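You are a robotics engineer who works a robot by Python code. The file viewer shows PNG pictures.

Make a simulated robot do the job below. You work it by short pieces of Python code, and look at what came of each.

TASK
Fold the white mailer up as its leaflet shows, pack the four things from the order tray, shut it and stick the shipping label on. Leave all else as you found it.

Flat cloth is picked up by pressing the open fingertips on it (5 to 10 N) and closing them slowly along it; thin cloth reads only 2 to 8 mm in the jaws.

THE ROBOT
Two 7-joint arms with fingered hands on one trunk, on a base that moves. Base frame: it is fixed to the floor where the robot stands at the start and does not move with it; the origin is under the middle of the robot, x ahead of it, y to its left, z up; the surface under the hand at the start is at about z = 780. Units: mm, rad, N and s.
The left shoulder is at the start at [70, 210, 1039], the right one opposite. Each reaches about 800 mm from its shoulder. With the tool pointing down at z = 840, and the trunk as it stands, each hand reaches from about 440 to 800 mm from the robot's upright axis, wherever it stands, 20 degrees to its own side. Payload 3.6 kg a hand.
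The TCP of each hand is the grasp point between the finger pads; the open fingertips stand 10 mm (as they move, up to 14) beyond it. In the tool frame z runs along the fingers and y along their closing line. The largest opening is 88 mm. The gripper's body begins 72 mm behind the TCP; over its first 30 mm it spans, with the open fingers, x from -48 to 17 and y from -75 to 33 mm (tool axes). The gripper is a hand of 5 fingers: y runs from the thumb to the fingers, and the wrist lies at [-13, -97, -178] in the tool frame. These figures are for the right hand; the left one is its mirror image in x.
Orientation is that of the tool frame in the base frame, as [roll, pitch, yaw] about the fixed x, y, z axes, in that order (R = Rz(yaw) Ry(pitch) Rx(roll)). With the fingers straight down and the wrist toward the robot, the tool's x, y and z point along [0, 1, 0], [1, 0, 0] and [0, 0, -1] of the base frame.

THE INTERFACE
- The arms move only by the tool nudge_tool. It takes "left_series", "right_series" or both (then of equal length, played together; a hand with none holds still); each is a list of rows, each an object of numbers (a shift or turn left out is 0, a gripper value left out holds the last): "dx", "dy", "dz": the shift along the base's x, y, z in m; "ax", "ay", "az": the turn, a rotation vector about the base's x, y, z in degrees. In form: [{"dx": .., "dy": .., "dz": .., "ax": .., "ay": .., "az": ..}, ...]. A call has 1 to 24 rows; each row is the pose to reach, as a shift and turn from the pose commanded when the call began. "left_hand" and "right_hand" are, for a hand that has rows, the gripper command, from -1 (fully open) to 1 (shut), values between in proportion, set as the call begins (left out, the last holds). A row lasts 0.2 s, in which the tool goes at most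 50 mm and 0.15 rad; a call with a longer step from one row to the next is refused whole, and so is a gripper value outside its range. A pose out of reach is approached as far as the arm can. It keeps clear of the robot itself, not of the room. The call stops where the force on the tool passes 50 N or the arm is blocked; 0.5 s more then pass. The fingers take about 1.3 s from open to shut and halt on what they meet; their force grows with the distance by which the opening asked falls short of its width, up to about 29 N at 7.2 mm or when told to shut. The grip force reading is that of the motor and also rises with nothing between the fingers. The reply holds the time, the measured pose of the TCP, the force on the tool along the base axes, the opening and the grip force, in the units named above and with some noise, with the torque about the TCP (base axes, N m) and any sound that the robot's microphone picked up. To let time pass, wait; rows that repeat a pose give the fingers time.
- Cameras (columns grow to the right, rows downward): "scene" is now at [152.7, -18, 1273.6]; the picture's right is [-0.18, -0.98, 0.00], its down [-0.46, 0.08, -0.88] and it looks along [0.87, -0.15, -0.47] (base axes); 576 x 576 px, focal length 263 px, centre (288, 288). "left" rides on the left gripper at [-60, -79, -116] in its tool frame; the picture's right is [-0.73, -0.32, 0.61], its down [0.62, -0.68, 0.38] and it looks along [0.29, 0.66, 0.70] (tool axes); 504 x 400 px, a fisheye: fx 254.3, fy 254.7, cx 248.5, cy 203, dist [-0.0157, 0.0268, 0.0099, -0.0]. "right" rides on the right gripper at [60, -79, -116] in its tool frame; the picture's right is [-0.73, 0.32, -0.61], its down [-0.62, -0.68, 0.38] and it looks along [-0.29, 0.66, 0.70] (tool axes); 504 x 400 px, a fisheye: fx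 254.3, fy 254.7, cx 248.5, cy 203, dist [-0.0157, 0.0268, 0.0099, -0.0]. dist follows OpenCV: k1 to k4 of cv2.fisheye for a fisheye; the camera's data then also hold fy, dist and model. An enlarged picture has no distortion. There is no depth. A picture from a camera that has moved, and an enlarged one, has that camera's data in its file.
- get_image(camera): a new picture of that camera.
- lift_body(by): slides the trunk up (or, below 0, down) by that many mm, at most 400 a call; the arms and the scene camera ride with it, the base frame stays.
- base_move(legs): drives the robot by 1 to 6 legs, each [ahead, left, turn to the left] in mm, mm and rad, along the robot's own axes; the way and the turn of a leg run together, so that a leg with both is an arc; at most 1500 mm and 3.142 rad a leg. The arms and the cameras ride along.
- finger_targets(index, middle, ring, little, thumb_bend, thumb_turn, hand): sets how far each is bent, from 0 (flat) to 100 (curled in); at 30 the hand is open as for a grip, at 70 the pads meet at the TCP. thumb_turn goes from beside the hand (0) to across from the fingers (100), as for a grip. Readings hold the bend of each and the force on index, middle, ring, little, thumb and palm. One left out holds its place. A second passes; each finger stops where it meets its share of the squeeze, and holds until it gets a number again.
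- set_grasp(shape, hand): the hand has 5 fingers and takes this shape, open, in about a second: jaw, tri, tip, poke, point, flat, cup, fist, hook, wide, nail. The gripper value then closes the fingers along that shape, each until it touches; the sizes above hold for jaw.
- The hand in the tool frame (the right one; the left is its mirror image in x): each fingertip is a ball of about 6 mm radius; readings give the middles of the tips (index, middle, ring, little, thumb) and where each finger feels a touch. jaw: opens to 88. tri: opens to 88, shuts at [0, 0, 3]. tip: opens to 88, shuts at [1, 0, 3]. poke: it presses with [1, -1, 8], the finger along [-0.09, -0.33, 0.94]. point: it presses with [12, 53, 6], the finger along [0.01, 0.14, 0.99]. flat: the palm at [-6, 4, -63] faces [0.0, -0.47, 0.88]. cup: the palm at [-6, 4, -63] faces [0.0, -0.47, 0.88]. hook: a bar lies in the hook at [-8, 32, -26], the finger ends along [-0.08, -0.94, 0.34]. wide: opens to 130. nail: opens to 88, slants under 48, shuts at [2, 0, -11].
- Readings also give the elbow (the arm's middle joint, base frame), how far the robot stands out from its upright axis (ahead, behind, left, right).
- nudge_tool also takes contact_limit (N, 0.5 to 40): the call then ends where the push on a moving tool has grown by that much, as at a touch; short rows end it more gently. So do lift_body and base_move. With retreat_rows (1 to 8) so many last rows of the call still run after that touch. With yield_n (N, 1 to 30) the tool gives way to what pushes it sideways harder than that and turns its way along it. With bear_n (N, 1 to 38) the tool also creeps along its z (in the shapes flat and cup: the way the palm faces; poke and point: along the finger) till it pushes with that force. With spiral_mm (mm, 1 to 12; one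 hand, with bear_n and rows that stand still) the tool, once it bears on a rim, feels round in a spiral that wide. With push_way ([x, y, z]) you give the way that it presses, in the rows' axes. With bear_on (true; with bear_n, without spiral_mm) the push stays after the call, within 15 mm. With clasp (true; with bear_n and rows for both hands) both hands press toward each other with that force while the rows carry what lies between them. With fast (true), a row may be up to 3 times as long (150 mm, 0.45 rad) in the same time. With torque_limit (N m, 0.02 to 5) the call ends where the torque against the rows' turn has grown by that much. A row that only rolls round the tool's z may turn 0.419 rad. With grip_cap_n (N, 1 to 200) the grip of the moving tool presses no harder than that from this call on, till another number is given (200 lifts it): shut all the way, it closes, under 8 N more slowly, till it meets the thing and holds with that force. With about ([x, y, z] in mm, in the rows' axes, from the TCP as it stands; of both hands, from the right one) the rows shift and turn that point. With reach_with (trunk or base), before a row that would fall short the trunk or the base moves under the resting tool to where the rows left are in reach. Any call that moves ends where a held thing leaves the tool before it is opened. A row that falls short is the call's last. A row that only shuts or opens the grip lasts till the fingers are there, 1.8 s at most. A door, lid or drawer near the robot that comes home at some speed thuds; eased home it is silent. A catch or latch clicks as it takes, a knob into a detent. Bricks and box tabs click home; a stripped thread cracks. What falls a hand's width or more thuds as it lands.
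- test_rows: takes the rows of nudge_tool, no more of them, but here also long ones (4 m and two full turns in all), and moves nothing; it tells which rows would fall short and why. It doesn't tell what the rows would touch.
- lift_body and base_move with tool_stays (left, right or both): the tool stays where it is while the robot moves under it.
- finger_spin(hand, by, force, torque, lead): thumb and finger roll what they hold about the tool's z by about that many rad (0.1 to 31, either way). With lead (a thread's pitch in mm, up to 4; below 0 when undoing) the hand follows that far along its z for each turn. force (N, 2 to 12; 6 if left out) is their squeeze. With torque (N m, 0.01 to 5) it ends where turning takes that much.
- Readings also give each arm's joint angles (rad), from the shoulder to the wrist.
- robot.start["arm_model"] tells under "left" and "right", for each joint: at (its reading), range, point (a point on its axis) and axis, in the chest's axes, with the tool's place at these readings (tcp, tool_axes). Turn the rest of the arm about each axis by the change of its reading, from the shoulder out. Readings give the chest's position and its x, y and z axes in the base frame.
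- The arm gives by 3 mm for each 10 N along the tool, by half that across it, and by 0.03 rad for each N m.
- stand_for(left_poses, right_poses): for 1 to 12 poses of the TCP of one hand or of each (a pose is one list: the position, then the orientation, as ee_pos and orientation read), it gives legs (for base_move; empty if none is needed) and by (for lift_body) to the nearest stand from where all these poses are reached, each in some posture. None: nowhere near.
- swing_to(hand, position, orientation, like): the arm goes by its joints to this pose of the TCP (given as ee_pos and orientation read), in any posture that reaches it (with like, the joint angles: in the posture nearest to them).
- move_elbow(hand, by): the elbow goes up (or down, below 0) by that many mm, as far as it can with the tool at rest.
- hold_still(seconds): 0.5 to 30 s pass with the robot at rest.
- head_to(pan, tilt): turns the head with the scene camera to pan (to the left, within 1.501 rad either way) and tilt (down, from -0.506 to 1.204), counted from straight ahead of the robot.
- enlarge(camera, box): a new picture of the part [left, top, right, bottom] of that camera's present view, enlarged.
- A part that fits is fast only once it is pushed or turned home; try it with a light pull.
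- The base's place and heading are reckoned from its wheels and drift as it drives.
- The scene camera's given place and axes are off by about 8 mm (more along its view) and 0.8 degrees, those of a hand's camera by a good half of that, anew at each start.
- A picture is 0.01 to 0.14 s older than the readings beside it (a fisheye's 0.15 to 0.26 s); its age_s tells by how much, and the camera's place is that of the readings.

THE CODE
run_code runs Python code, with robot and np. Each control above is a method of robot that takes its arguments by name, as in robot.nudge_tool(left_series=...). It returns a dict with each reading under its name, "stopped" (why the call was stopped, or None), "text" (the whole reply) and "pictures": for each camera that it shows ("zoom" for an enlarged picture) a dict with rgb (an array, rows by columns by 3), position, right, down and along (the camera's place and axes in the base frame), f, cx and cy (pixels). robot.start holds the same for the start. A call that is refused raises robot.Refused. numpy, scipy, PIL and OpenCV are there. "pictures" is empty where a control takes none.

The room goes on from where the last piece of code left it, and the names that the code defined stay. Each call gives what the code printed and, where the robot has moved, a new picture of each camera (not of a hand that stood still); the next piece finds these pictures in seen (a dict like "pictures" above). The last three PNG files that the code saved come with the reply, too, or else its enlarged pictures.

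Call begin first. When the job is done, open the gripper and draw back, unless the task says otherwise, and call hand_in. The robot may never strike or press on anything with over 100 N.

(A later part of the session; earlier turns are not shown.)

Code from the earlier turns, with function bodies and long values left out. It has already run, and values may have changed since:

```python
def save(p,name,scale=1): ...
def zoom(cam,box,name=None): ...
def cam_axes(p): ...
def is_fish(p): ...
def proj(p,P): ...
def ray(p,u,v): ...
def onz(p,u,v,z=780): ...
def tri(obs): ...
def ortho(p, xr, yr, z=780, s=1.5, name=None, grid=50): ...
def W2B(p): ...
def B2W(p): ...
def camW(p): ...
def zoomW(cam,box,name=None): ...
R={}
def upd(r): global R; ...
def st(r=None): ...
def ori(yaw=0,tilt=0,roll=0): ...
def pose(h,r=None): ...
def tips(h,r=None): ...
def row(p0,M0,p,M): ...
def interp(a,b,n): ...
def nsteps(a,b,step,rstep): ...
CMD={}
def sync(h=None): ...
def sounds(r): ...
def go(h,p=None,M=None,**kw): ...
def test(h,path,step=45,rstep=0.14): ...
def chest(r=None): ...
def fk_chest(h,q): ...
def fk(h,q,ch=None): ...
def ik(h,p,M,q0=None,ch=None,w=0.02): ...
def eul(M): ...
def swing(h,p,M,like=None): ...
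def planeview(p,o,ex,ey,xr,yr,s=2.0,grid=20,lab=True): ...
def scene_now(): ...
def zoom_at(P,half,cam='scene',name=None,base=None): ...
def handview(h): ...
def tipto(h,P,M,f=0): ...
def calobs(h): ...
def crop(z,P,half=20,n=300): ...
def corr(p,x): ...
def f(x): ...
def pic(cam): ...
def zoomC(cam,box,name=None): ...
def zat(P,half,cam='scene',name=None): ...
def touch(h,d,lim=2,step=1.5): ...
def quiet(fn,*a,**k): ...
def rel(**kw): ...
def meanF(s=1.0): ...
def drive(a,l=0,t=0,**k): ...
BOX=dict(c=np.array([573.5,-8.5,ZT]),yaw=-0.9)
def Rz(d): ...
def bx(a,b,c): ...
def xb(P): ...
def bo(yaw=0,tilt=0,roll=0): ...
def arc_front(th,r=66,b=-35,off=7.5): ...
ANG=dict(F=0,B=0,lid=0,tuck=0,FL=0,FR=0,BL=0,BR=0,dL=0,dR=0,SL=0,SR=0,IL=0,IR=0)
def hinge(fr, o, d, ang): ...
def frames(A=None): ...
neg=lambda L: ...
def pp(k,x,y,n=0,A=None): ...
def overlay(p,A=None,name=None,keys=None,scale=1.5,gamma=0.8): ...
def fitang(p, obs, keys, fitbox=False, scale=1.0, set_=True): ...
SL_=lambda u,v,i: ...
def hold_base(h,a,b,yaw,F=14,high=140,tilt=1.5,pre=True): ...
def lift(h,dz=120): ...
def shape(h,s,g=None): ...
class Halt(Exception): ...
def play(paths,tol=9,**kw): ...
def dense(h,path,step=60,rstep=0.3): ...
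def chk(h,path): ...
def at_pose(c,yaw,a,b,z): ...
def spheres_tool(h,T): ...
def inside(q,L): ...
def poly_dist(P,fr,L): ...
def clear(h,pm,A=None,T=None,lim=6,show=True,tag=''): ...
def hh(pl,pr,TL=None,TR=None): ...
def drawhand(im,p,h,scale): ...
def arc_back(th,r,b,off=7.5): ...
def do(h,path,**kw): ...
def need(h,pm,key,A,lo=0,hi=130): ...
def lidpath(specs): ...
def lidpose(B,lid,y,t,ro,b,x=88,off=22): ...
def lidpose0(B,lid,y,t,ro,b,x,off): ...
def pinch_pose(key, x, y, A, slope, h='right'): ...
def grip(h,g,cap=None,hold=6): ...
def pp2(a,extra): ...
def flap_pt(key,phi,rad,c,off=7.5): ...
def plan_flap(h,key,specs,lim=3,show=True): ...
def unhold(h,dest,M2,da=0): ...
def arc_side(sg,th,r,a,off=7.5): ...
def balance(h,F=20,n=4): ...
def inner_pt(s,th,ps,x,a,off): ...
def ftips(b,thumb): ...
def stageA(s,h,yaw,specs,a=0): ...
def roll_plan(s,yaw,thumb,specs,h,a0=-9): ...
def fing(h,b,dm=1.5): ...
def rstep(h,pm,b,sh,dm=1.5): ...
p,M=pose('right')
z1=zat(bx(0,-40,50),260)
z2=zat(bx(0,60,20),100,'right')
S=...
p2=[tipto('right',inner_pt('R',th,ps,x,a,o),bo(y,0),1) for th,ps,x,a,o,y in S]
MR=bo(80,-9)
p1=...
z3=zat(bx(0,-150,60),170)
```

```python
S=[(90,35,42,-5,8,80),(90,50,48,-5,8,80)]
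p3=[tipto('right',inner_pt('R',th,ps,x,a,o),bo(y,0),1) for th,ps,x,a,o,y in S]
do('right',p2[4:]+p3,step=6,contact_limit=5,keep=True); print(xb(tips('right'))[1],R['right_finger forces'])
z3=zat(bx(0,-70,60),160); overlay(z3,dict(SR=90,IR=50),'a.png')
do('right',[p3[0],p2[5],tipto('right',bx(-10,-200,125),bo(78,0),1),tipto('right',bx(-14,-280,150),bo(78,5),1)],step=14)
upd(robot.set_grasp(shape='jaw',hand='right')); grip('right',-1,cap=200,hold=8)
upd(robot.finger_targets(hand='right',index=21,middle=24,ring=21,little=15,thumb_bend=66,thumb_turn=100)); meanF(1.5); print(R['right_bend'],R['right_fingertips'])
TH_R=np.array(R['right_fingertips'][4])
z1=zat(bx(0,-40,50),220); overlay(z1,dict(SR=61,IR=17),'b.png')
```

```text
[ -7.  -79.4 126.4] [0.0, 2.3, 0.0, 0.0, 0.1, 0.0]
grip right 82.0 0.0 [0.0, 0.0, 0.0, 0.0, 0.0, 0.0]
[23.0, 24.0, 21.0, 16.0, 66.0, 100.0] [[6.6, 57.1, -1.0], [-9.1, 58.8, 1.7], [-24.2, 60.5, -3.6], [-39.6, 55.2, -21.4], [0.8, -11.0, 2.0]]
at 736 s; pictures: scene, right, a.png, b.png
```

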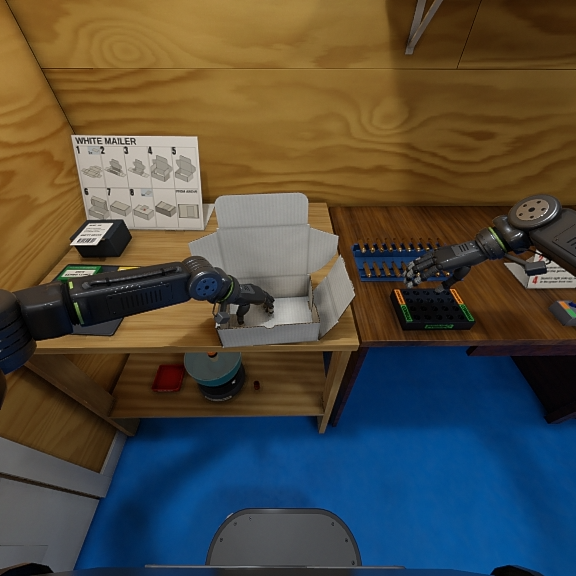

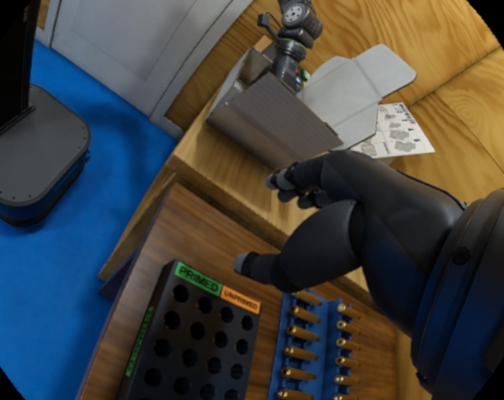

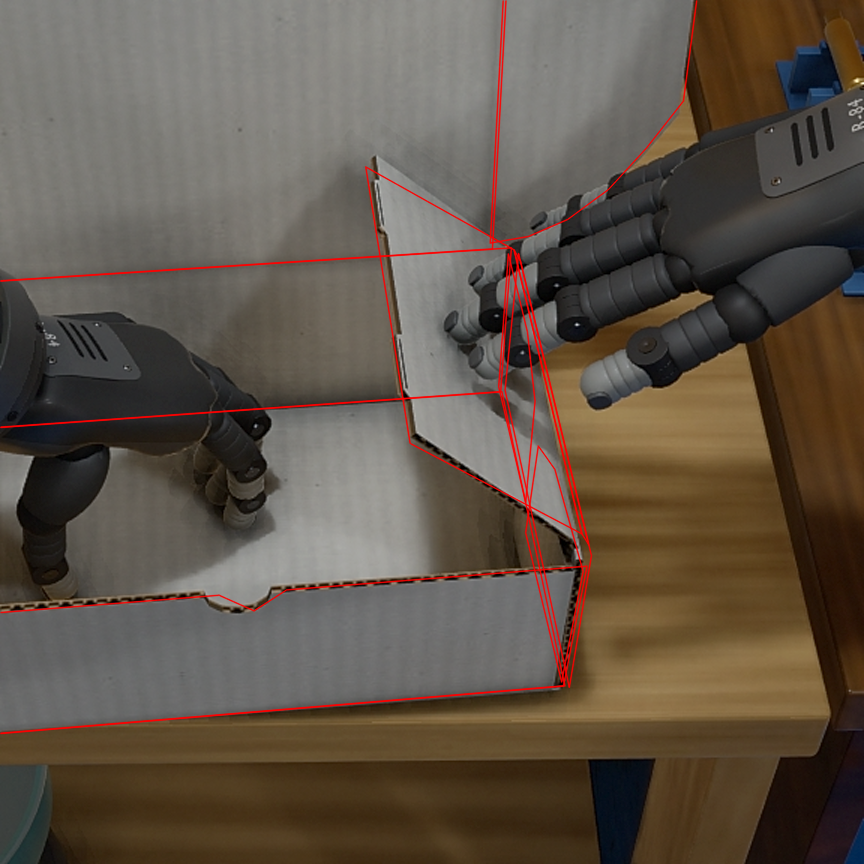

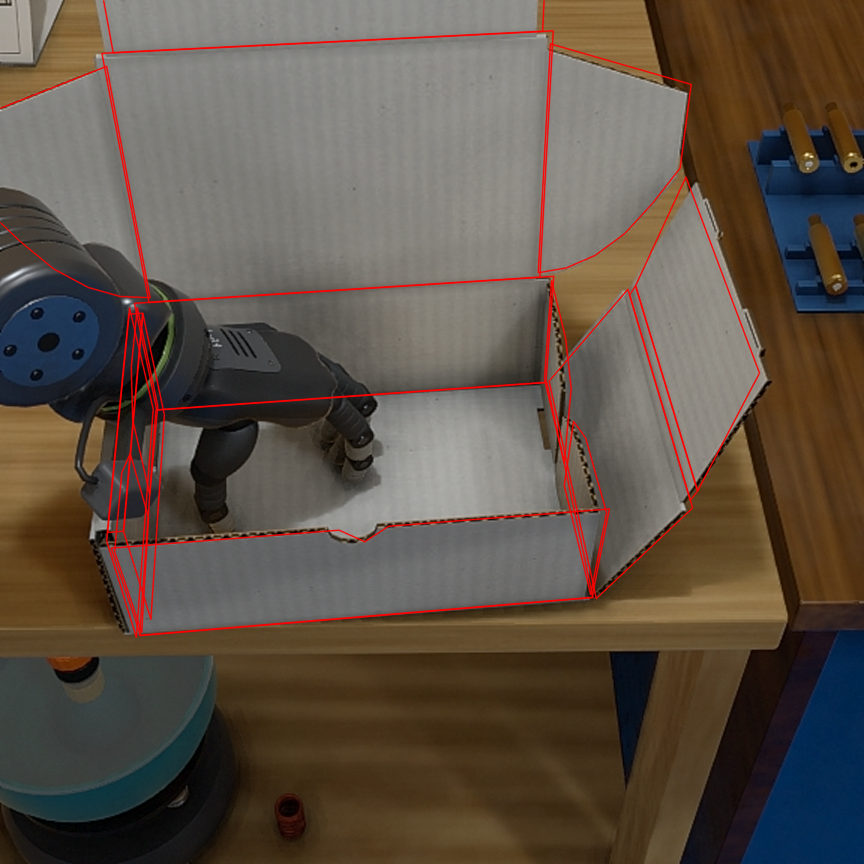

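```python
ANG.update(SR=60,IR=15)
fitang(z1,[SL_(544,428,3),('F',78,110.5,599,511),('F',67,0,353,539),('B',78,-110.5,547,278),('lid',141.5,-103,547,35),('lid',141.5,103,97,55),('SR',79,-73.5,685,511),('IR',76,-66,771,383),('IR',76,66,697,184),('base',-72.7,-111,590,599)],['F','B','lid','SR','IR'],fitbox=True,scale=1.5)
BOX['yaw']=float(BOX['yaw'])
pA=stageA('R','right',88,[(61,14,55,12,32),(63,15,55,12,10),(78,18,56,12,9),(90,22,56,13,8),(90,45,55,15,7.5),(90,68,52,17,7.5),(90,85,51,17,7.5)])
print(chk('right',pA))
rp=roll_plan('R',88,TH_R,[(100,63,15),(112,55,12),(124,48,8),(136,41,4),(146,35,0),(155,29,-4),(162,26,-6),(180,25,-6)],'right')
print(chk('right',pA+[q for q,b in rp]))
```

```text
{'F': 87.9, 'B': 85.9, 'lid': -1.3, 'SR': 60.4, 'IR': 11.4} {'c': array([525.4,  40.4, 778.8]), 'yaw': np.float64(5.602396520679271)} res [ 0.1  1.3  0.4 -0.8  0.9  0.7  0.8 -0.2  0.7 -0.3 -0.9 -0.2  0.3  0.3 -0.1 -1.4  0.5 -0.7 -2.6  0.5]
(61, 14, 'thumb', [-12.0, -266.0, 107.0]) right clear
(63, 15, 'thumb', [-12.0, -240.0, 115.0]) right IR/ring:1 IR/middle:3
(78, 18, 'thumb', [-12.0, -200.0, 128.0]) right IR/middle:2 IR/ring:2
(90, 22, 'thumb', [-12.0, -165.0, 126.0]) right IR/middle:1 IR/ring:3 IR/index:3
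(90, 45, 'thumb', [-12.0, -143.0, 113.0]) right IR/middle:-0 IR/index:3
(90, 68, 'thumb', [-12.0, -129.0, 92.0]) right IR/middle:-0 IR/index:3
(90, 85, 'thumb', [-12.0, -124.0, 77.0]) right IR/middle:0 IR/index:2 SR/thumb:3
True
(100, 63, 21.0, [52.0, 56.0, 52.0], 42) right IR/middle:-0 SR/thumb:0
(112, 55, 22.5, [53.0, 56.0, 52.0], 40) right IR/middle:-0 SR/thumb:0
(124, 48, 24.5, [55.0, 58.0, 54.0], 38) right IR/middle:-0 SR/thumb:0 IR/index:2
(136, 41, 28.5, [59.0, 60.0, 57.0], 41) right IR/middle:-1 SR/thumb:0 IR/index:1 IR/ring:2
(146, 35, 33.0, [63.0, 63.0, 61.0], 44) right IR/middle:-0 SR/thumb:0 IR/index:1 IR/ring:1
(155, 29, 39.0, [68.0, 67.0, 64.0], 43) right IR/middle:-0 IR/ring:0 SR/thumb:0 IR/index:1
(162, 26, 45.5, [67.0, 66.0, 64.0], 44) right IR/middle:-0 IR/ring:0 SR/thumb:0 IR/index:1
(180, 25, 64.0, [59.0, 59.0, 56.0], 59) right IR/ring:-1 IR/middle:-0 IR/index:-0 SR/thumb:0 FR/index:2
True
at 736 s; pictures: scene
```

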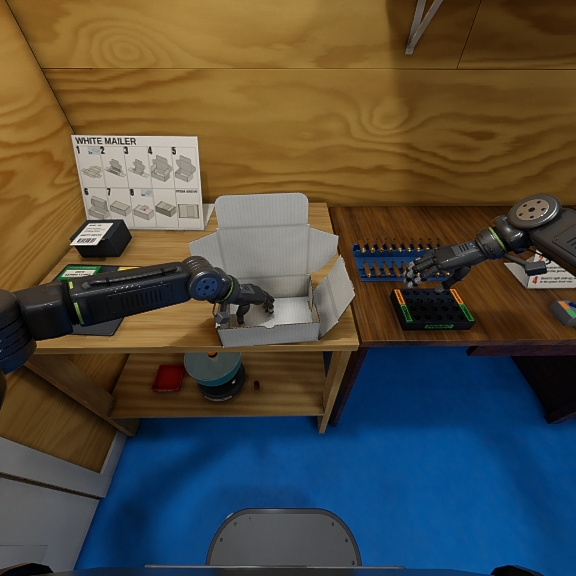

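```python
import inspect
print(BOX, ANG)
for p,M in pA: print(np.round(xb(p),1))
for r in rp: print(r)
st()
```

```text
{'c': array([525.4,  40.4, 778.8]), 'yaw': 5.602396520679271} {'F': 87.9, 'B': 85.9, 'lid': -1.3, 'tuck': 0, 'FL': 90, 'FR': 92, 'BL': 90, 'BR': 90, 'dL': 0, 'dR': 0, 'SL': 90, 'SR': 60.4, 'IL': 180, 'IR': 11.4}
[ -11.1 -256.1  111.4]
[ -11.1 -229.4  119.6]
[ -11.1 -189.9  131.8]
[ -11.1 -154.9  130.7]
[ -11.1 -133.1  117.6]
[ -11.1 -119.6   97.2]
[ -11.1 -114.    82. ]
((array([528.4, -71.3, 846.6]), array([[-1. , -0.1, -0. ],
       [-0.1,  1. ,  0.3],
       [ 0. ,  0.3, -1. ]])), np.float64(21.0))
((array([528.4, -71. , 838. ]), array([[-1. , -0.1, -0. ],
       [-0.1,  1. ,  0.2],
       [ 0. ,  0.2, -1. ]])), np.float64(22.5))
((array([528.4, -70.8, 830.3]), array([[-1. , -0.1, -0. ],
       [-0.1,  1. ,  0.1],
       [ 0. ,  0.1, -1. ]])), np.float64(24.5))
((array([528.4, -70.5, 822.6]), array([[-1. , -0.1, -0. ],
       [-0.1,  1. ,  0.1],
       [ 0. ,  0.1, -1. ]])), np.float64(28.5))
((array([528.4, -70.4, 815.8]), array([[-1. , -0.1,  0. ],
       [-0.1,  1. ,  0. ],
       [ 0. ,  0. , -1. ]])), np.float64(33.0))
((array([528.4, -70.3, 809. ]), array([[-1. , -0.1,  0. ],
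       [-0.1,  1. , -0.1],
       [ 0. , -0.1, -1. ]])), np.float64(39.0))
((array([528.4, -70.2, 805.6]), array([[-1. , -0.1,  0. ],
       [-0.1,  1. , -0.1],
       [ 0. , -0.1, -1. ]])), np.float64(45.5))
((array([528.4, -70.2, 804.6]), array([[-1. , -0.1,  0. ],
       [-0.1,  1. , -0.1],
       [ 0. , -0.1, -1. ]])), np.float64(64.0))
t=735.8 stop=None
 left: W[522.5  73.7 791.7] F[0.  1.5 3.7] w=57.8 jaw ff=[0.1, 1.8, 0.1, 0.0, 1.0, 0.0] elb[ 292.3  375.7 1048. ]
 right: W[ 523.  -329.   903.9] F[0.5 0.2 0.9] w=53.4 fingers ff=[0.1, 0.0, 0.0, 0.0, 0.0, 0.2] elb[ 228.  -454.3 1090.7]
at 736 s; pictures: none, as the robot has not moved
```

```python
print(meanF(0.5)); st()
p=pic('scene'); overlay(p,ANG,'ov.png') 
print(CMD['left'][0], pose('left')[0], xb(pose('left')[0]))
```

```text
{'left': array([-0.4,  0.8,  2.9]), 'right': array([ 0.3, -0.3, -0.2])}
t=736.3 stop=None
 left: W[522.5  73.7 791.7] F[-0.8  0.9  2.3] w=57.8 jaw ff=[0.0, 1.9, 0.0, 0.0, 1.0, 0.0] elb[ 292.3  375.7 1048. ]
 right: W[ 523.  -329.   903.9] F[ 0.7  0.3 -0.6] w=53.7 fingers ff=[0.1, 0.1, 0.1, 0.0, 0.1, 0.0] elb[ 228.  -454.3 1090.7]
[523.4  73.7 782.5] [522.5  73.7 791.7] [ 0.4 33.4 12.9]
at 736 s; pictures: scene, ov.png
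```

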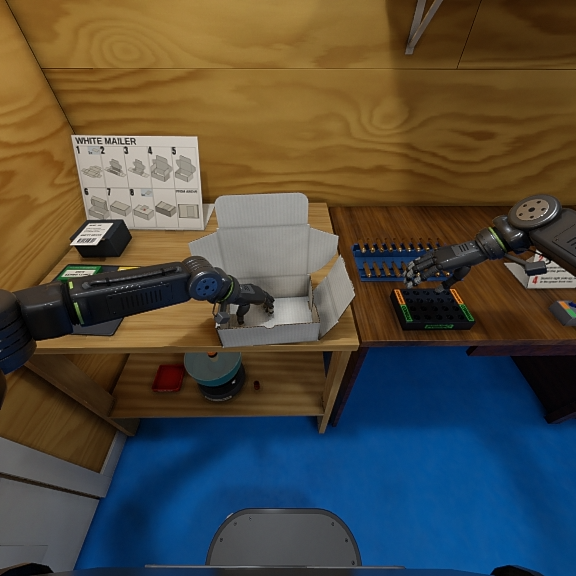

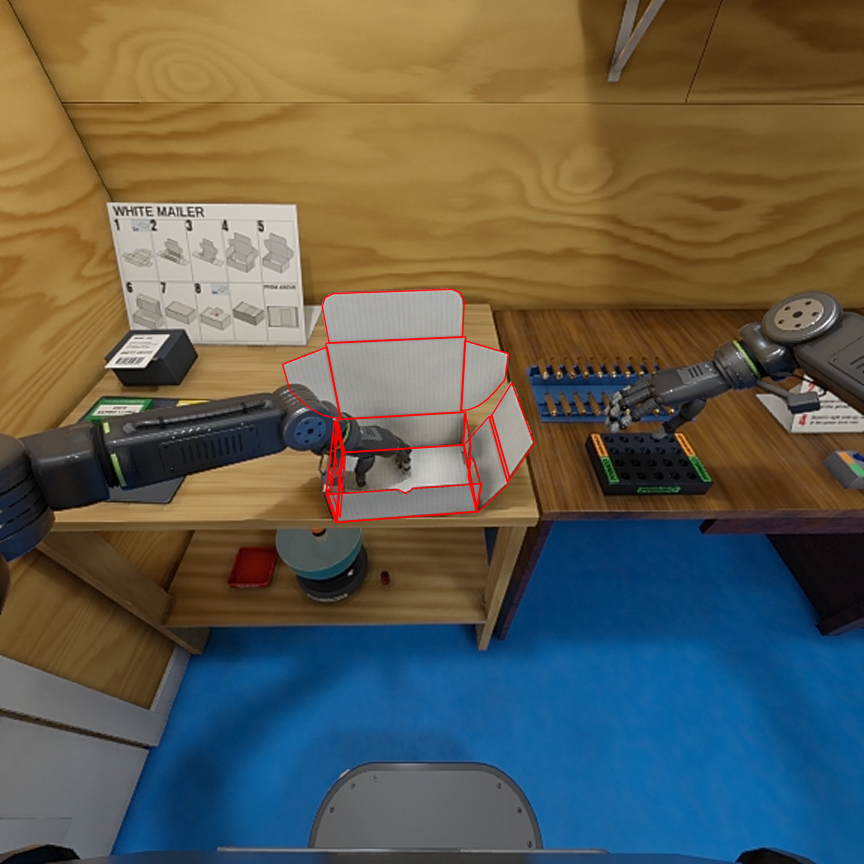

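```python
sync('left')
for i in range(6):
    f=meanF(0.5)['left'][2]; print(f, xb(pose('left')[0]).round(1), R['left_finger forces'])
    if f>17: break
    rel(left=[0,0,-min(4,(20-f)/2.2)],quiet=True)
print(meanF(0.5)); st()
```

```text
3.12 [ 0.4 33.4 12.9] [0.0, 1.8, 0.1, 0.0, 1.1, 0.1]
10.13 [ 1.5 32.5 13.4] [1.4, 3.4, 0.0, 0.1, 5.6, 0.0]
19.36 [ 1.9 32.9 13. ] [5.2, 3.7, 0.0, 0.0, 10.6, 0.0]
{'left': array([-0.8,  2.8, 19.7]), 'right': array([ 0. ,  0.1, -0. ])}
t=739.3 stop=None
 left: W[524.1  73.2 791.8] F[-1.5  2.3 18.5] w=57.2 jaw ff=[5.3, 3.5, 0.0, 0.1, 10.5, 0.0] elb[ 292.8  372.7 1048.5]
 right: W[ 522.7 -329.   905.7] F[-0.2  0.2  0.6] w=54.9 fingers ff=[0.0, 0.0, 0.0, 0.0, 0.0, 0.0] elb[ 228.1 -451.5 1093.8]
at 739 s; pictures: scene
```

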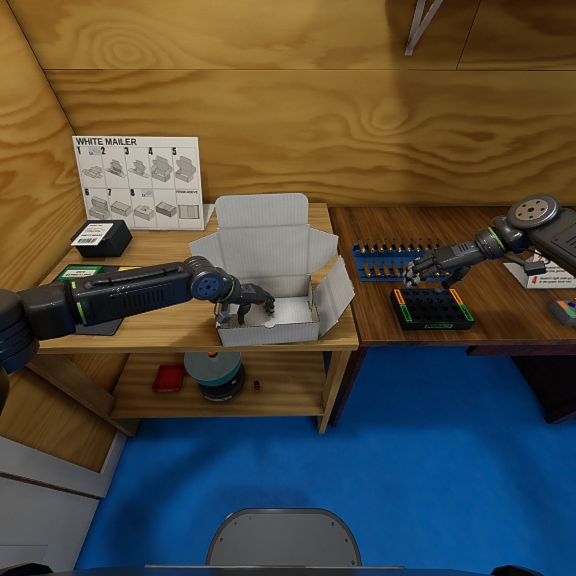

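```python
do('right',pA[:1],step=20); do('right',pA[1:],step=6,keep=True,contact_limit=6)
st(); print(xb(tips('right')).round(0))
p=pic('scene'); A=dict(ANG,SR=90,IR=85); overlay(p,A,'ov.png')
zat(bx(0,-90,60),130,'scene','z.png')
```

```text
t=749.9 stop=None
 left: W[524.1  73.5 791.8] F[-0.4  1.5 18.4] w=57.2 jaw ff=[4.2, 3.6, 0.0, 0.0, 10.9, 0.0] elb[ 290.9  374.  1048.3]
 right: W[526.2 -73.8 859.7] F[-0.8 -0.4  2.8] w=56.0 fingers ff=[0.0, 1.7, 0.1, 0.0, 0.0, 0.0] elb[ 299.3 -365.9 1041.2]
[[ -15.  -57.  101.]
 [   5.  -53.  102.]
 [  16.  -58.  102.]
 [  32.  -68.  119.]
 [ -11. -124.   76.]]
at 751 s; pictures: scene, right, ov.png, z.png
```

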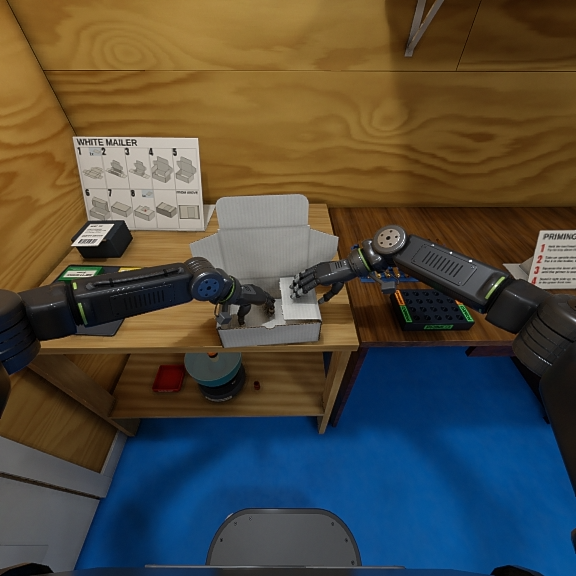

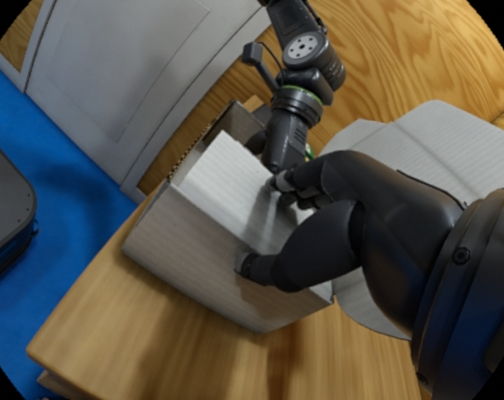

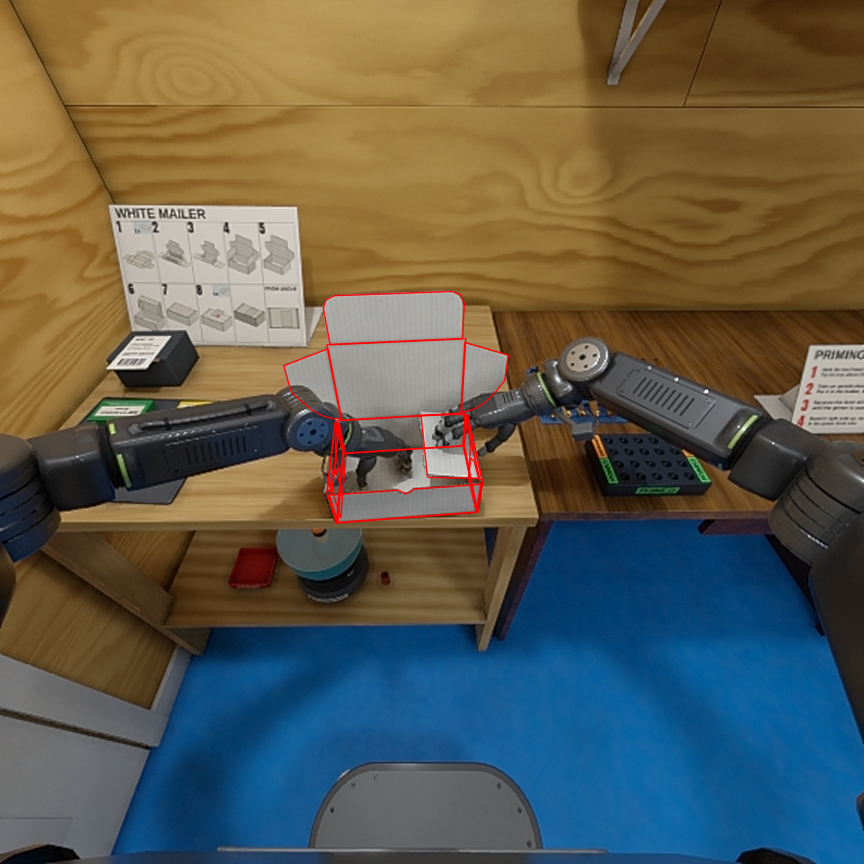

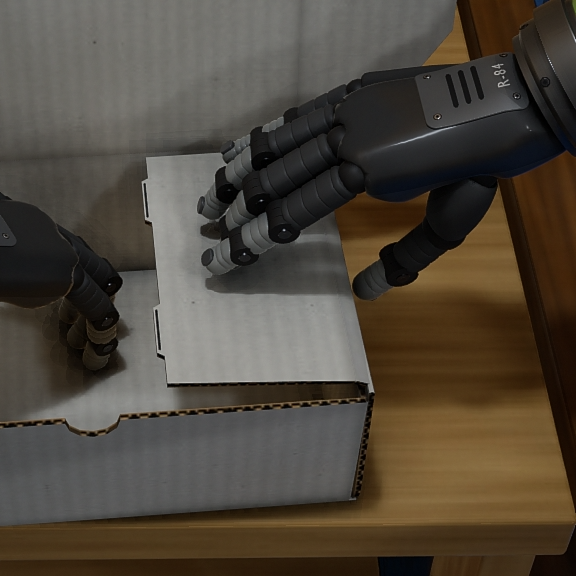

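```python
for i,b in zip(range(4),[None,22.5,24.5,28.5]):
    rstep('right',rp[i][0],b,np.array([0,-0.5,0]),1.5)
st()
zat(bx(0,-90,60),130,'scene','z.png')
```

```text
None [-1.  -0.6  0.6] [0.2, 1.7, 0.1, 0.0, 0.8, 0.1] [[-11.0, -56.0, 83.0], [-1.0, -60.0, 77.0], [-8.0, -122.0, 61.0]]
STOPPED: stopped in row 1 (right hand): the held thing left the tool; the commanded pose is now the measured one
Traceback (most recent call last):
  File "code112", line 2, in <module>
    rstep('right',rp[i][0],b,np.array([0,-0.5,0]),1.5)
    ~~~~~^^^^^^^^^^^^^^^^^^^^^^^^^^^^^^^^^^^^^^^^^^^^^
  File "code95", line 6, in rstep
    play({h:[(pm[0]+Rz(BOX['yaw'])@sh,pm[1])]},step=4,contact_limit=8,quiet=True)
    ~~~~^^^^^^^^^^^^^^^^^^^^^^^^^^^^^^^^^^^^^^^^^^^^^^^^^^^^^^^^^^^^^^^^^^^^^^^^^
  File "code39", line 7, in play
    raise Halt(r['stopped'])
Halt: stopped in row 1 (right hand): the held thing left the tool; the commanded pose is now the measured one
at 753 s; pictures: scene, right
```

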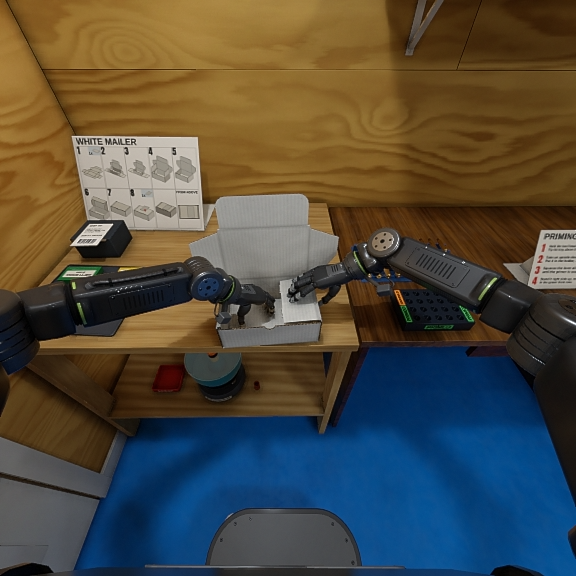

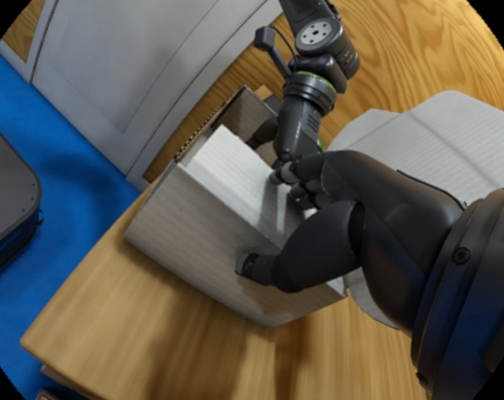

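```python
st(); print(xb(tips('right')).round(0), R['right_finger forces'])
zat(bx(0,-90,60),110,'scene','z.png')
```

```text
t=752.7 stop=stopped in row 1 (right hand): the held thing left the tool; the commanded pose is now the measured one
 left: W[523.9  72.8 792.2] F[-0.3  0.7  2.9] w=57.7 jaw ff=[0.0, 1.8, 0.0, 0.0, 0.9, 0.1] elb[ 293.   373.  1049.1]
 right: W[530.7 -70.7 845.3] F[-0.8 -0.4  1.3] w=56.4 fingers ff=[0.4, 0.9, 0.0, 0.0, 0.1, 0.0] elb[ 302.  -359.8 1038.8]
[[ -10.  -53.   85.]
 [   9.  -49.   84.]
 [  20.  -54.   86.]
 [  37.  -63.  103.]
 [  -6. -121.   61.]] [0.4, 0.9, 0.0, 0.0, 0.1, 0.0]
at 754 s; pictures: z.png
```

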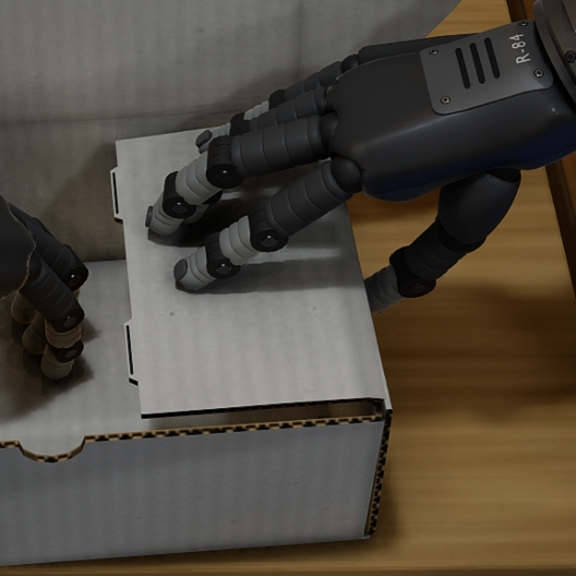

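```python
def repress(h,F=20):
    f=meanF(0.5)[h][2]
    if f>F-4: return
    sync(h)
    for i in range(6):
        rel(**{h:[0,0,-min(4,(F-f)/2.2)]},quiet=True)
        f=meanF(0.5)[h][2]
        if f>F-3: break
    print('repress',h,f)
repress('left')
for i,b in zip(range(1,4),[22.5,24.5,28.5]):
    rstep('right',rp[i][0],b,np.array([-2,-0.0,0]),1.0)
st()
zat(bx(0,-90,60),110,'scene','z.png')
```

```text
repress left 19.59
STOPPED: stopped in row 3 (right hand): the held thing left the tool; the commanded pose is now the measured one
Traceback (most recent call last):
  File "code114", line 12, in <module>
    rstep('right',rp[i][0],b,np.array([-2,-0.0,0]),1.0)
    ~~~~~^^^^^^^^^^^^^^^^^^^^^^^^^^^^^^^^^^^^^^^^^^^^^^
  File "code95", line 6, in rstep
    play({h:[(pm[0]+Rz(BOX['yaw'])@sh,pm[1])]},step=4,contact_limit=8,quiet=True)
    ~~~~^^^^^^^^^^^^^^^^^^^^^^^^^^^^^^^^^^^^^^^^^^^^^^^^^^^^^^^^^^^^^^^^^^^^^^^^^
  File "code39", line 7, in play
    raise Halt(r['stopped'])
Halt: stopped in row 3 (right hand): the held thing left the tool; the commanded pose is now the measured one
at 759 s; pictures: scene, right
```

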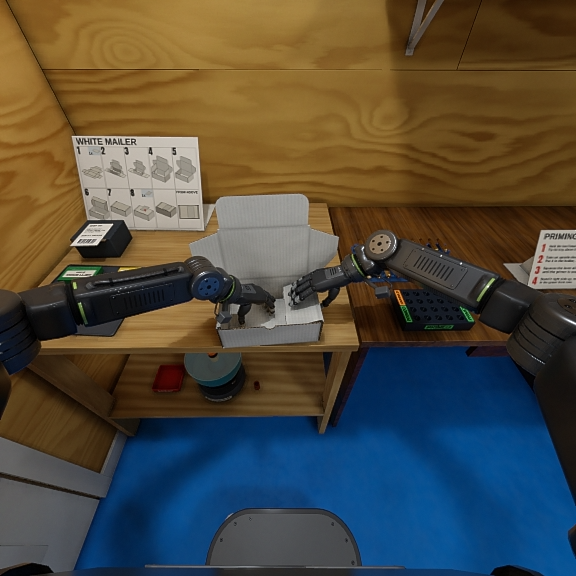

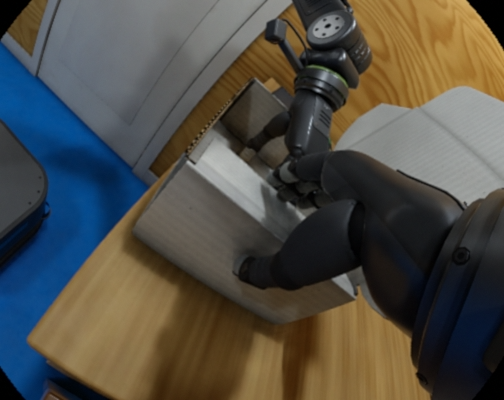

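```python
st(); print(xb(tips('right')).round(0), R['right_finger forces'])
zat(bx(0,-90,60),110,'scene','z.png')
zat(bx(-60,-110,70),60,'right','z2.png')
```

```text
t=758.5 stop=stopped in row 3 (right hand): the held thing left the tool; the commanded pose is now the measured one
 left: W[526.2  72.  792.7] F[-0.8  0.7  3.4] w=58.0 jaw ff=[0.0, 1.9, 0.1, 0.0, 1.1, 0.0] elb[ 294.6  375.5 1049.3]
 right: W[529.3 -71.7 837.7] F[-0.2  0.7  1.8] w=58.2 fingers ff=[0.0, 1.8, 0.1, 0.1, 1.0, 0.1] elb[ 303.  -356.7 1041.3]
[[ -13.  -53.   74.]
 [  -0.  -59.   67.]
 [  19.  -55.   76.]
 [  35.  -63.   93.]
 [  -8. -124.   53.]] [0.0, 1.8, 0.1, 0.1, 1.0, 0.1]
at 759 s; pictures: z.png, z2.png
```

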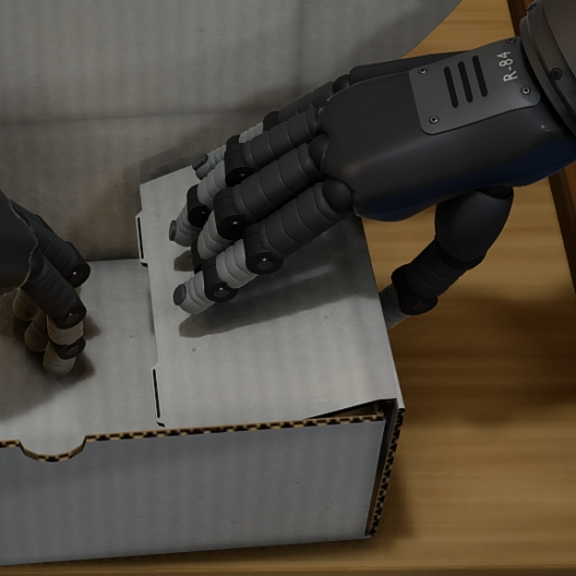

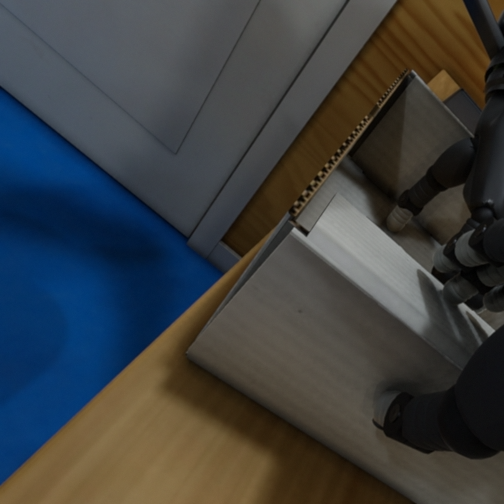

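```python
def rstep(h,pm,b,sh,dm=1.5):
    for k in range(4):
        try:
            play({h:[(pm[0]+Rz(BOX['yaw'])@np.asarray(sh,float),pm[1])]},step=4,contact_limit=8,quiet=True); break
        except Halt as e:
            if 'held thing' not in str(e): raise
    if b is not None: fing(h,b,dm)
    print(b,B2W(R[h+'_wrist_force']),R[h+'_finger forces'],xb(tips(h))[[0,1,2,4]].round(0).tolist())
repress('left')
for i,b in zip(range(1,4),[22.5,24.5,28.5]):
    rstep('right',rp[i][0],b,[-2,1.0,0],0.0)
st()
zat(bx(0,-90,60),110,'scene','z.png')
```

```text
repress left 19.61
22.5 [ 0.2 -0.2  0.1] [0.0, 1.0, 0.0, 0.1, 0.4, 0.0] [[-13.0, -49.0, 77.0], [3.0, -47.0, 73.0], [18.0, -52.0, 77.0], [-9.0, -119.0, 57.0]]
STOPPED: stopped in row 3 (right hand): the held thing left the tool; the commanded pose is now the measured one
24.5 [-1.2  0.3  1.7] [0.1, 1.5, 0.1, 0.1, 0.0, 0.0] [[-16.0, -53.0, 60.0], [2.0, -52.0, 55.0], [14.0, -53.0, 61.0], [-12.0, -119.0, 47.0]]
28.5 [0.4 1.8 2. ] [0.1, 1.7, 0.0, 0.1, 0.2, 0.0] [[-13.0, -59.0, 46.0], [1.0, -58.0, 44.0], [15.0, -58.0, 50.0], [-11.0, -120.0, 42.0]]
t=770.8 stop=None
 left: W[526.1  70.4 792.4] F[ 0.1 -0.4  3.9] w=57.9 jaw ff=[0.0, 1.6, 0.0, 0.0, 1.8, 0.1] elb[ 295.8  373.1 1048.8]
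 right: W[526.2 -69.6 823.6] F[0.4 1.8 2. ] w=47.4 fingers ff=[0.1, 1.7, 0.0, 0.1, 0.2, 0.0] elb[ 309.6 -348.9 1051.7]
at 771 s; pictures: scene, right, z.png
```

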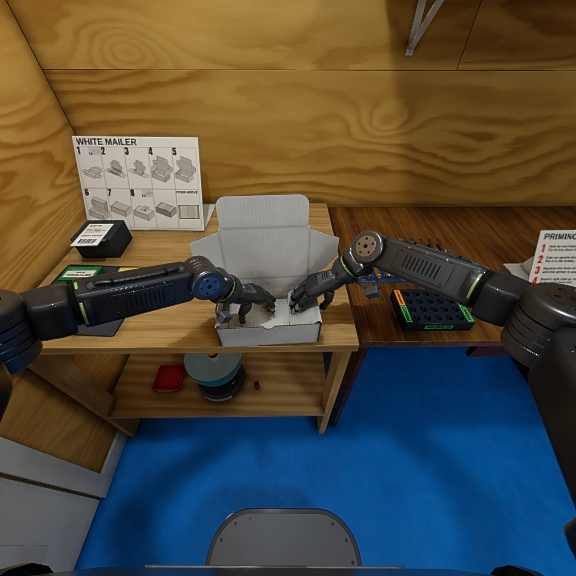

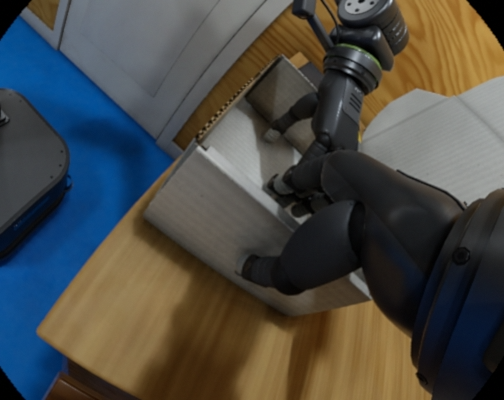

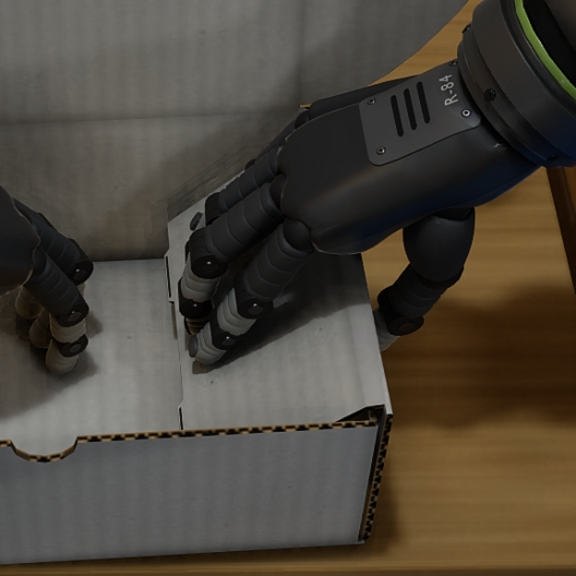

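```python
fing('right',32,0); print(xb(tips('right'))[[0,1,2,4]].round(0).tolist())
for i,b in zip(range(4,7),[36,41,47]):
    rstep('right',rp[i][0],b,[-1,0.0,0],0.0)
st()
zat(bx(0,-90,60),110,'scene','z.png')
```

```text
[[-13.0, -63.0, 45.0], [1.0, -57.0, 47.0], [14.0, -63.0, 48.0], [-10.0, -121.0, 42.0]]
36 [-0.7  0.8  1.1] [0.0, 1.2, 0.0, 0.0, 0.0, 0.0] [[-12.0, -63.0, 34.0], [2.0, -67.0, 34.0], [16.0, -68.0, 37.0], [-10.0, -120.0, 35.0]]
41 [0.1 0.7 0.6] [0.0, 0.0, 1.1, 0.0, 0.0, 0.1] [[-11.0, -68.0, 24.0], [3.0, -69.0, 26.0], [17.0, -72.0, 27.0], [-8.0, -120.0, 28.0]]
47 [ 0.3  0.6 -0.1] [0.0, 4.5, 0.0, 0.0, 4.3, 0.0] [[-12.0, -80.0, 21.0], [1.0, -84.0, 22.0], [15.0, -79.0, 24.0], [-9.0, -122.0, 26.0]]
t=779.5 stop=None
 left: W[526.3  70.1 792.4] F[ 0.3 -0.1  3.9] w=58.0 jaw ff=[0.0, 1.8, 0.1, 0.0, 1.9, 0.1] elb[ 295.8  373.1 1048.8]
 right: W[527.3 -71.  806.2] F[ 0.3  0.6 -0.1] w=26.9 fingers ff=[0.0, 4.5, 0.0, 0.0, 4.3, 0.0] elb[ 319.5 -328.5 1060. ]
at 780 s; pictures: scene, right, z.png
```

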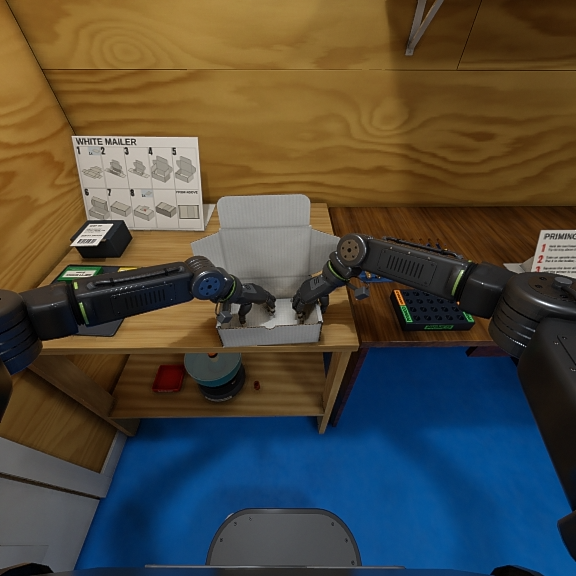

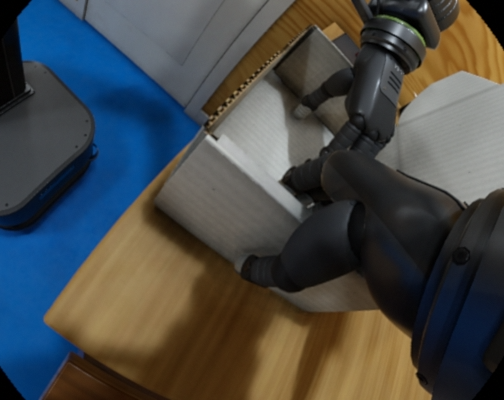

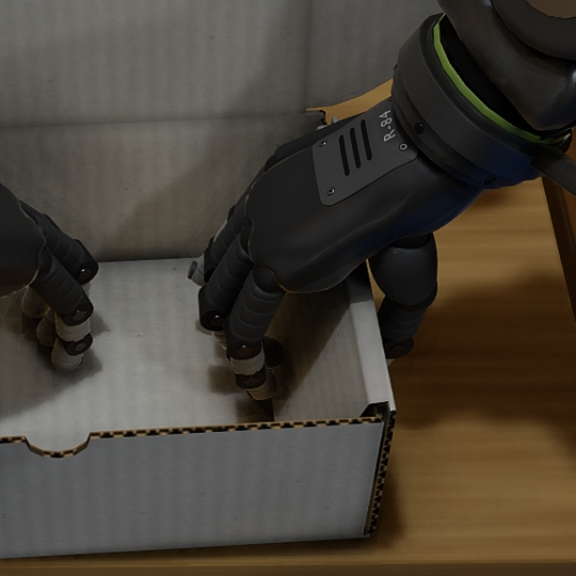

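```python
for b in [54,60,66,70,74]:
    fing('right',b,0)
    print(b,B2W(R['right_wrist_force']),R['right_finger forces'],xb(tips('right'))[[0,1,2,4]].round(0).tolist(), R['right_gripper_width'] if 'right_gripper_width' in R else '')
st()
zat(bx(0,-90,40),110,'scene','z.png')
```

```text
54 [ 0.9 -2.2  1.7] [1.7, 1.0, 1.1, 0.0, 5.9, 0.0] [[-14.0, -87.0, 22.0], [-0.0, -88.0, 25.0], [14.0, -89.0, 26.0], [-10.0, -125.0, 26.0]] 
60 [ 1.4 -3.   4.7] [0.0, 7.3, 2.7, 0.0, 11.3, 0.0] [[-14.0, -92.0, 25.0], [0.0, -95.0, 22.0], [13.0, -95.0, 28.0], [-12.0, -127.0, 29.0]] 
66 [0.4 0.6 5.4] [8.2, 3.0, 5.3, 0.1, 14.9, 0.0] [[-16.0, -97.0, 23.0], [1.0, -96.0, 24.0], [16.0, -98.0, 26.0], [-9.0, -127.0, 27.0]] 
70 [-0.9  0.3  4.3] [4.1, 5.9, 5.7, 0.1, 14.5, 0.0] [[-16.0, -99.0, 22.0], [-0.0, -99.0, 21.0], [13.0, -100.0, 26.0], [-10.0, -127.0, 27.0]] 
74 [ 1.7 -2.8  1.7] [3.2, 3.2, 4.0, 0.0, 13.1, 0.0] [[-13.0, -105.0, 25.0], [0.0, -104.0, 25.0], [15.0, -105.0, 28.0], [-9.0, -126.0, 26.0]] 
t=785.1 stop=None
 left: W[525.6  69.3 792.3] F[-0.6  0.3  3.4] w=58.0 jaw ff=[0.1, 1.8, 0.1, 0.0, 1.6, 0.1] elb[ 295.8  373.1 1048.8]
 right: W[527.9 -71.5 807.1] F[ 1.7 -2.8  1.7] w=6.7 fingers ff=[3.2, 3.2, 4.0, 0.0, 13.1, 0.0] elb[ 323.6 -329.2 1060.5]
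at 785 s; pictures: scene, right, z.png
```

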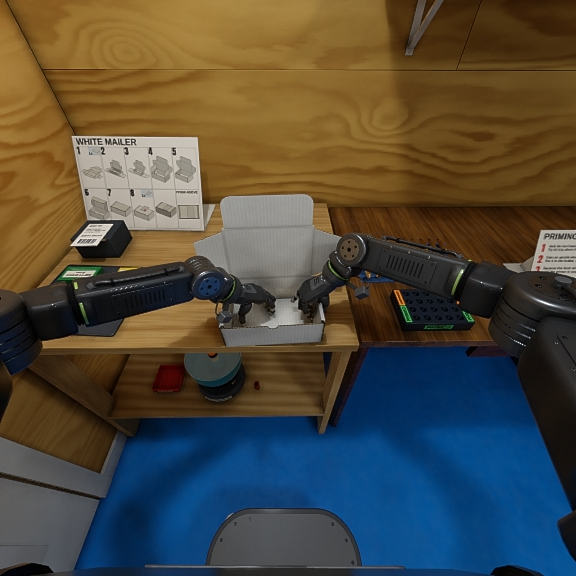

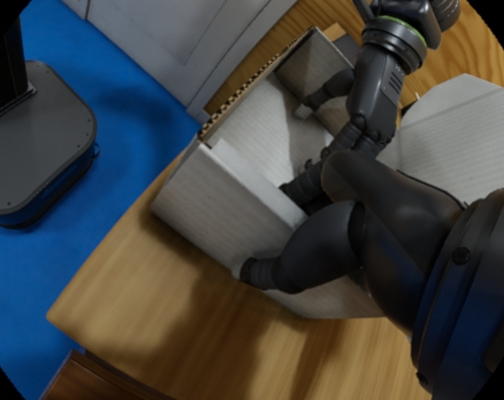

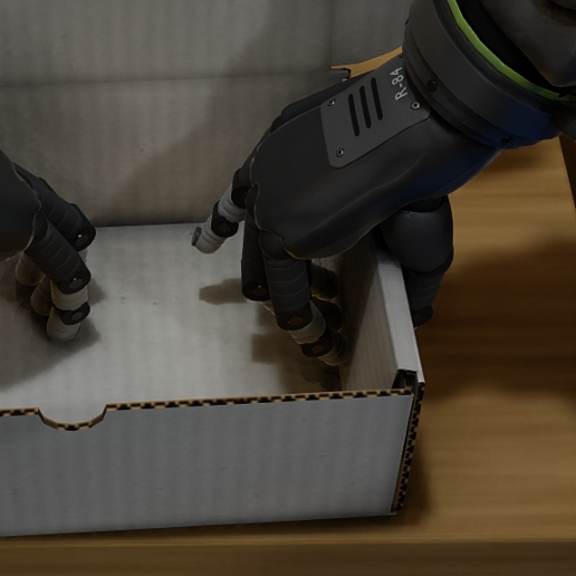

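```python
print([l for l in R['text'].split('\n') if 'eard' in l])
for b in [68,62,50,35]:
    fing('right',b,0)
    print(b,B2W(R['right_wrist_force']),R['right_finger forces'],xb(tips('right'))[[0,1,2,4]].round(0).tolist())
st()
zat(bx(0,-90,40),110,'scene','z.png')
```

```text
[]
68 [-1.  -0.3  1.6] [0.8, 0.7, 0.0, 0.0, 2.4, 0.0] [[-15.0, -104.0, 24.0], [-2.0, -105.0, 25.0], [12.0, -103.0, 28.0], [-9.0, -128.0, 25.0]]
62 [ 0.1 -1.4 -1. ] [0.0, 0.0, 0.0, 0.0, 0.3, 0.0] [[-16.0, -96.0, 24.0], [-2.0, -95.0, 25.0], [13.0, -97.0, 26.0], [-9.0, -128.0, 26.0]]
50 [0.2 0.1 0.4] [0.1, 0.1, 0.0, 0.0, 0.5, 0.0] [[-15.0, -84.0, 22.0], [-1.0, -84.0, 22.0], [14.0, -84.0, 25.0], [-9.0, -128.0, 26.0]]
35 [-0.2 -1.8  0. ] [0.0, 0.0, 0.0, 0.0, 0.8, 0.0] [[-14.0, -68.0, 19.0], [1.0, -67.0, 20.0], [14.0, -67.0, 23.0], [-8.0, -128.0, 26.0]]
t=789.7 stop=None
 left: W[525.5  69.5 792.3] F[-0.  -1.3  4. ] w=58.0 jaw ff=[0.1, 1.8, 0.0, 0.0, 1.7, 0.1] elb[ 295.8  373.1 1048.8]
 right: W[526.1 -71.1 806.6] F[-0.2 -1.8  0. ] w=46.8 fingers ff=[0.0, 0.0, 0.0, 0.0, 0.8, 0.0] elb[ 319.9 -328.6 1061.4]
at 790 s; pictures: scene, right, z.png
```

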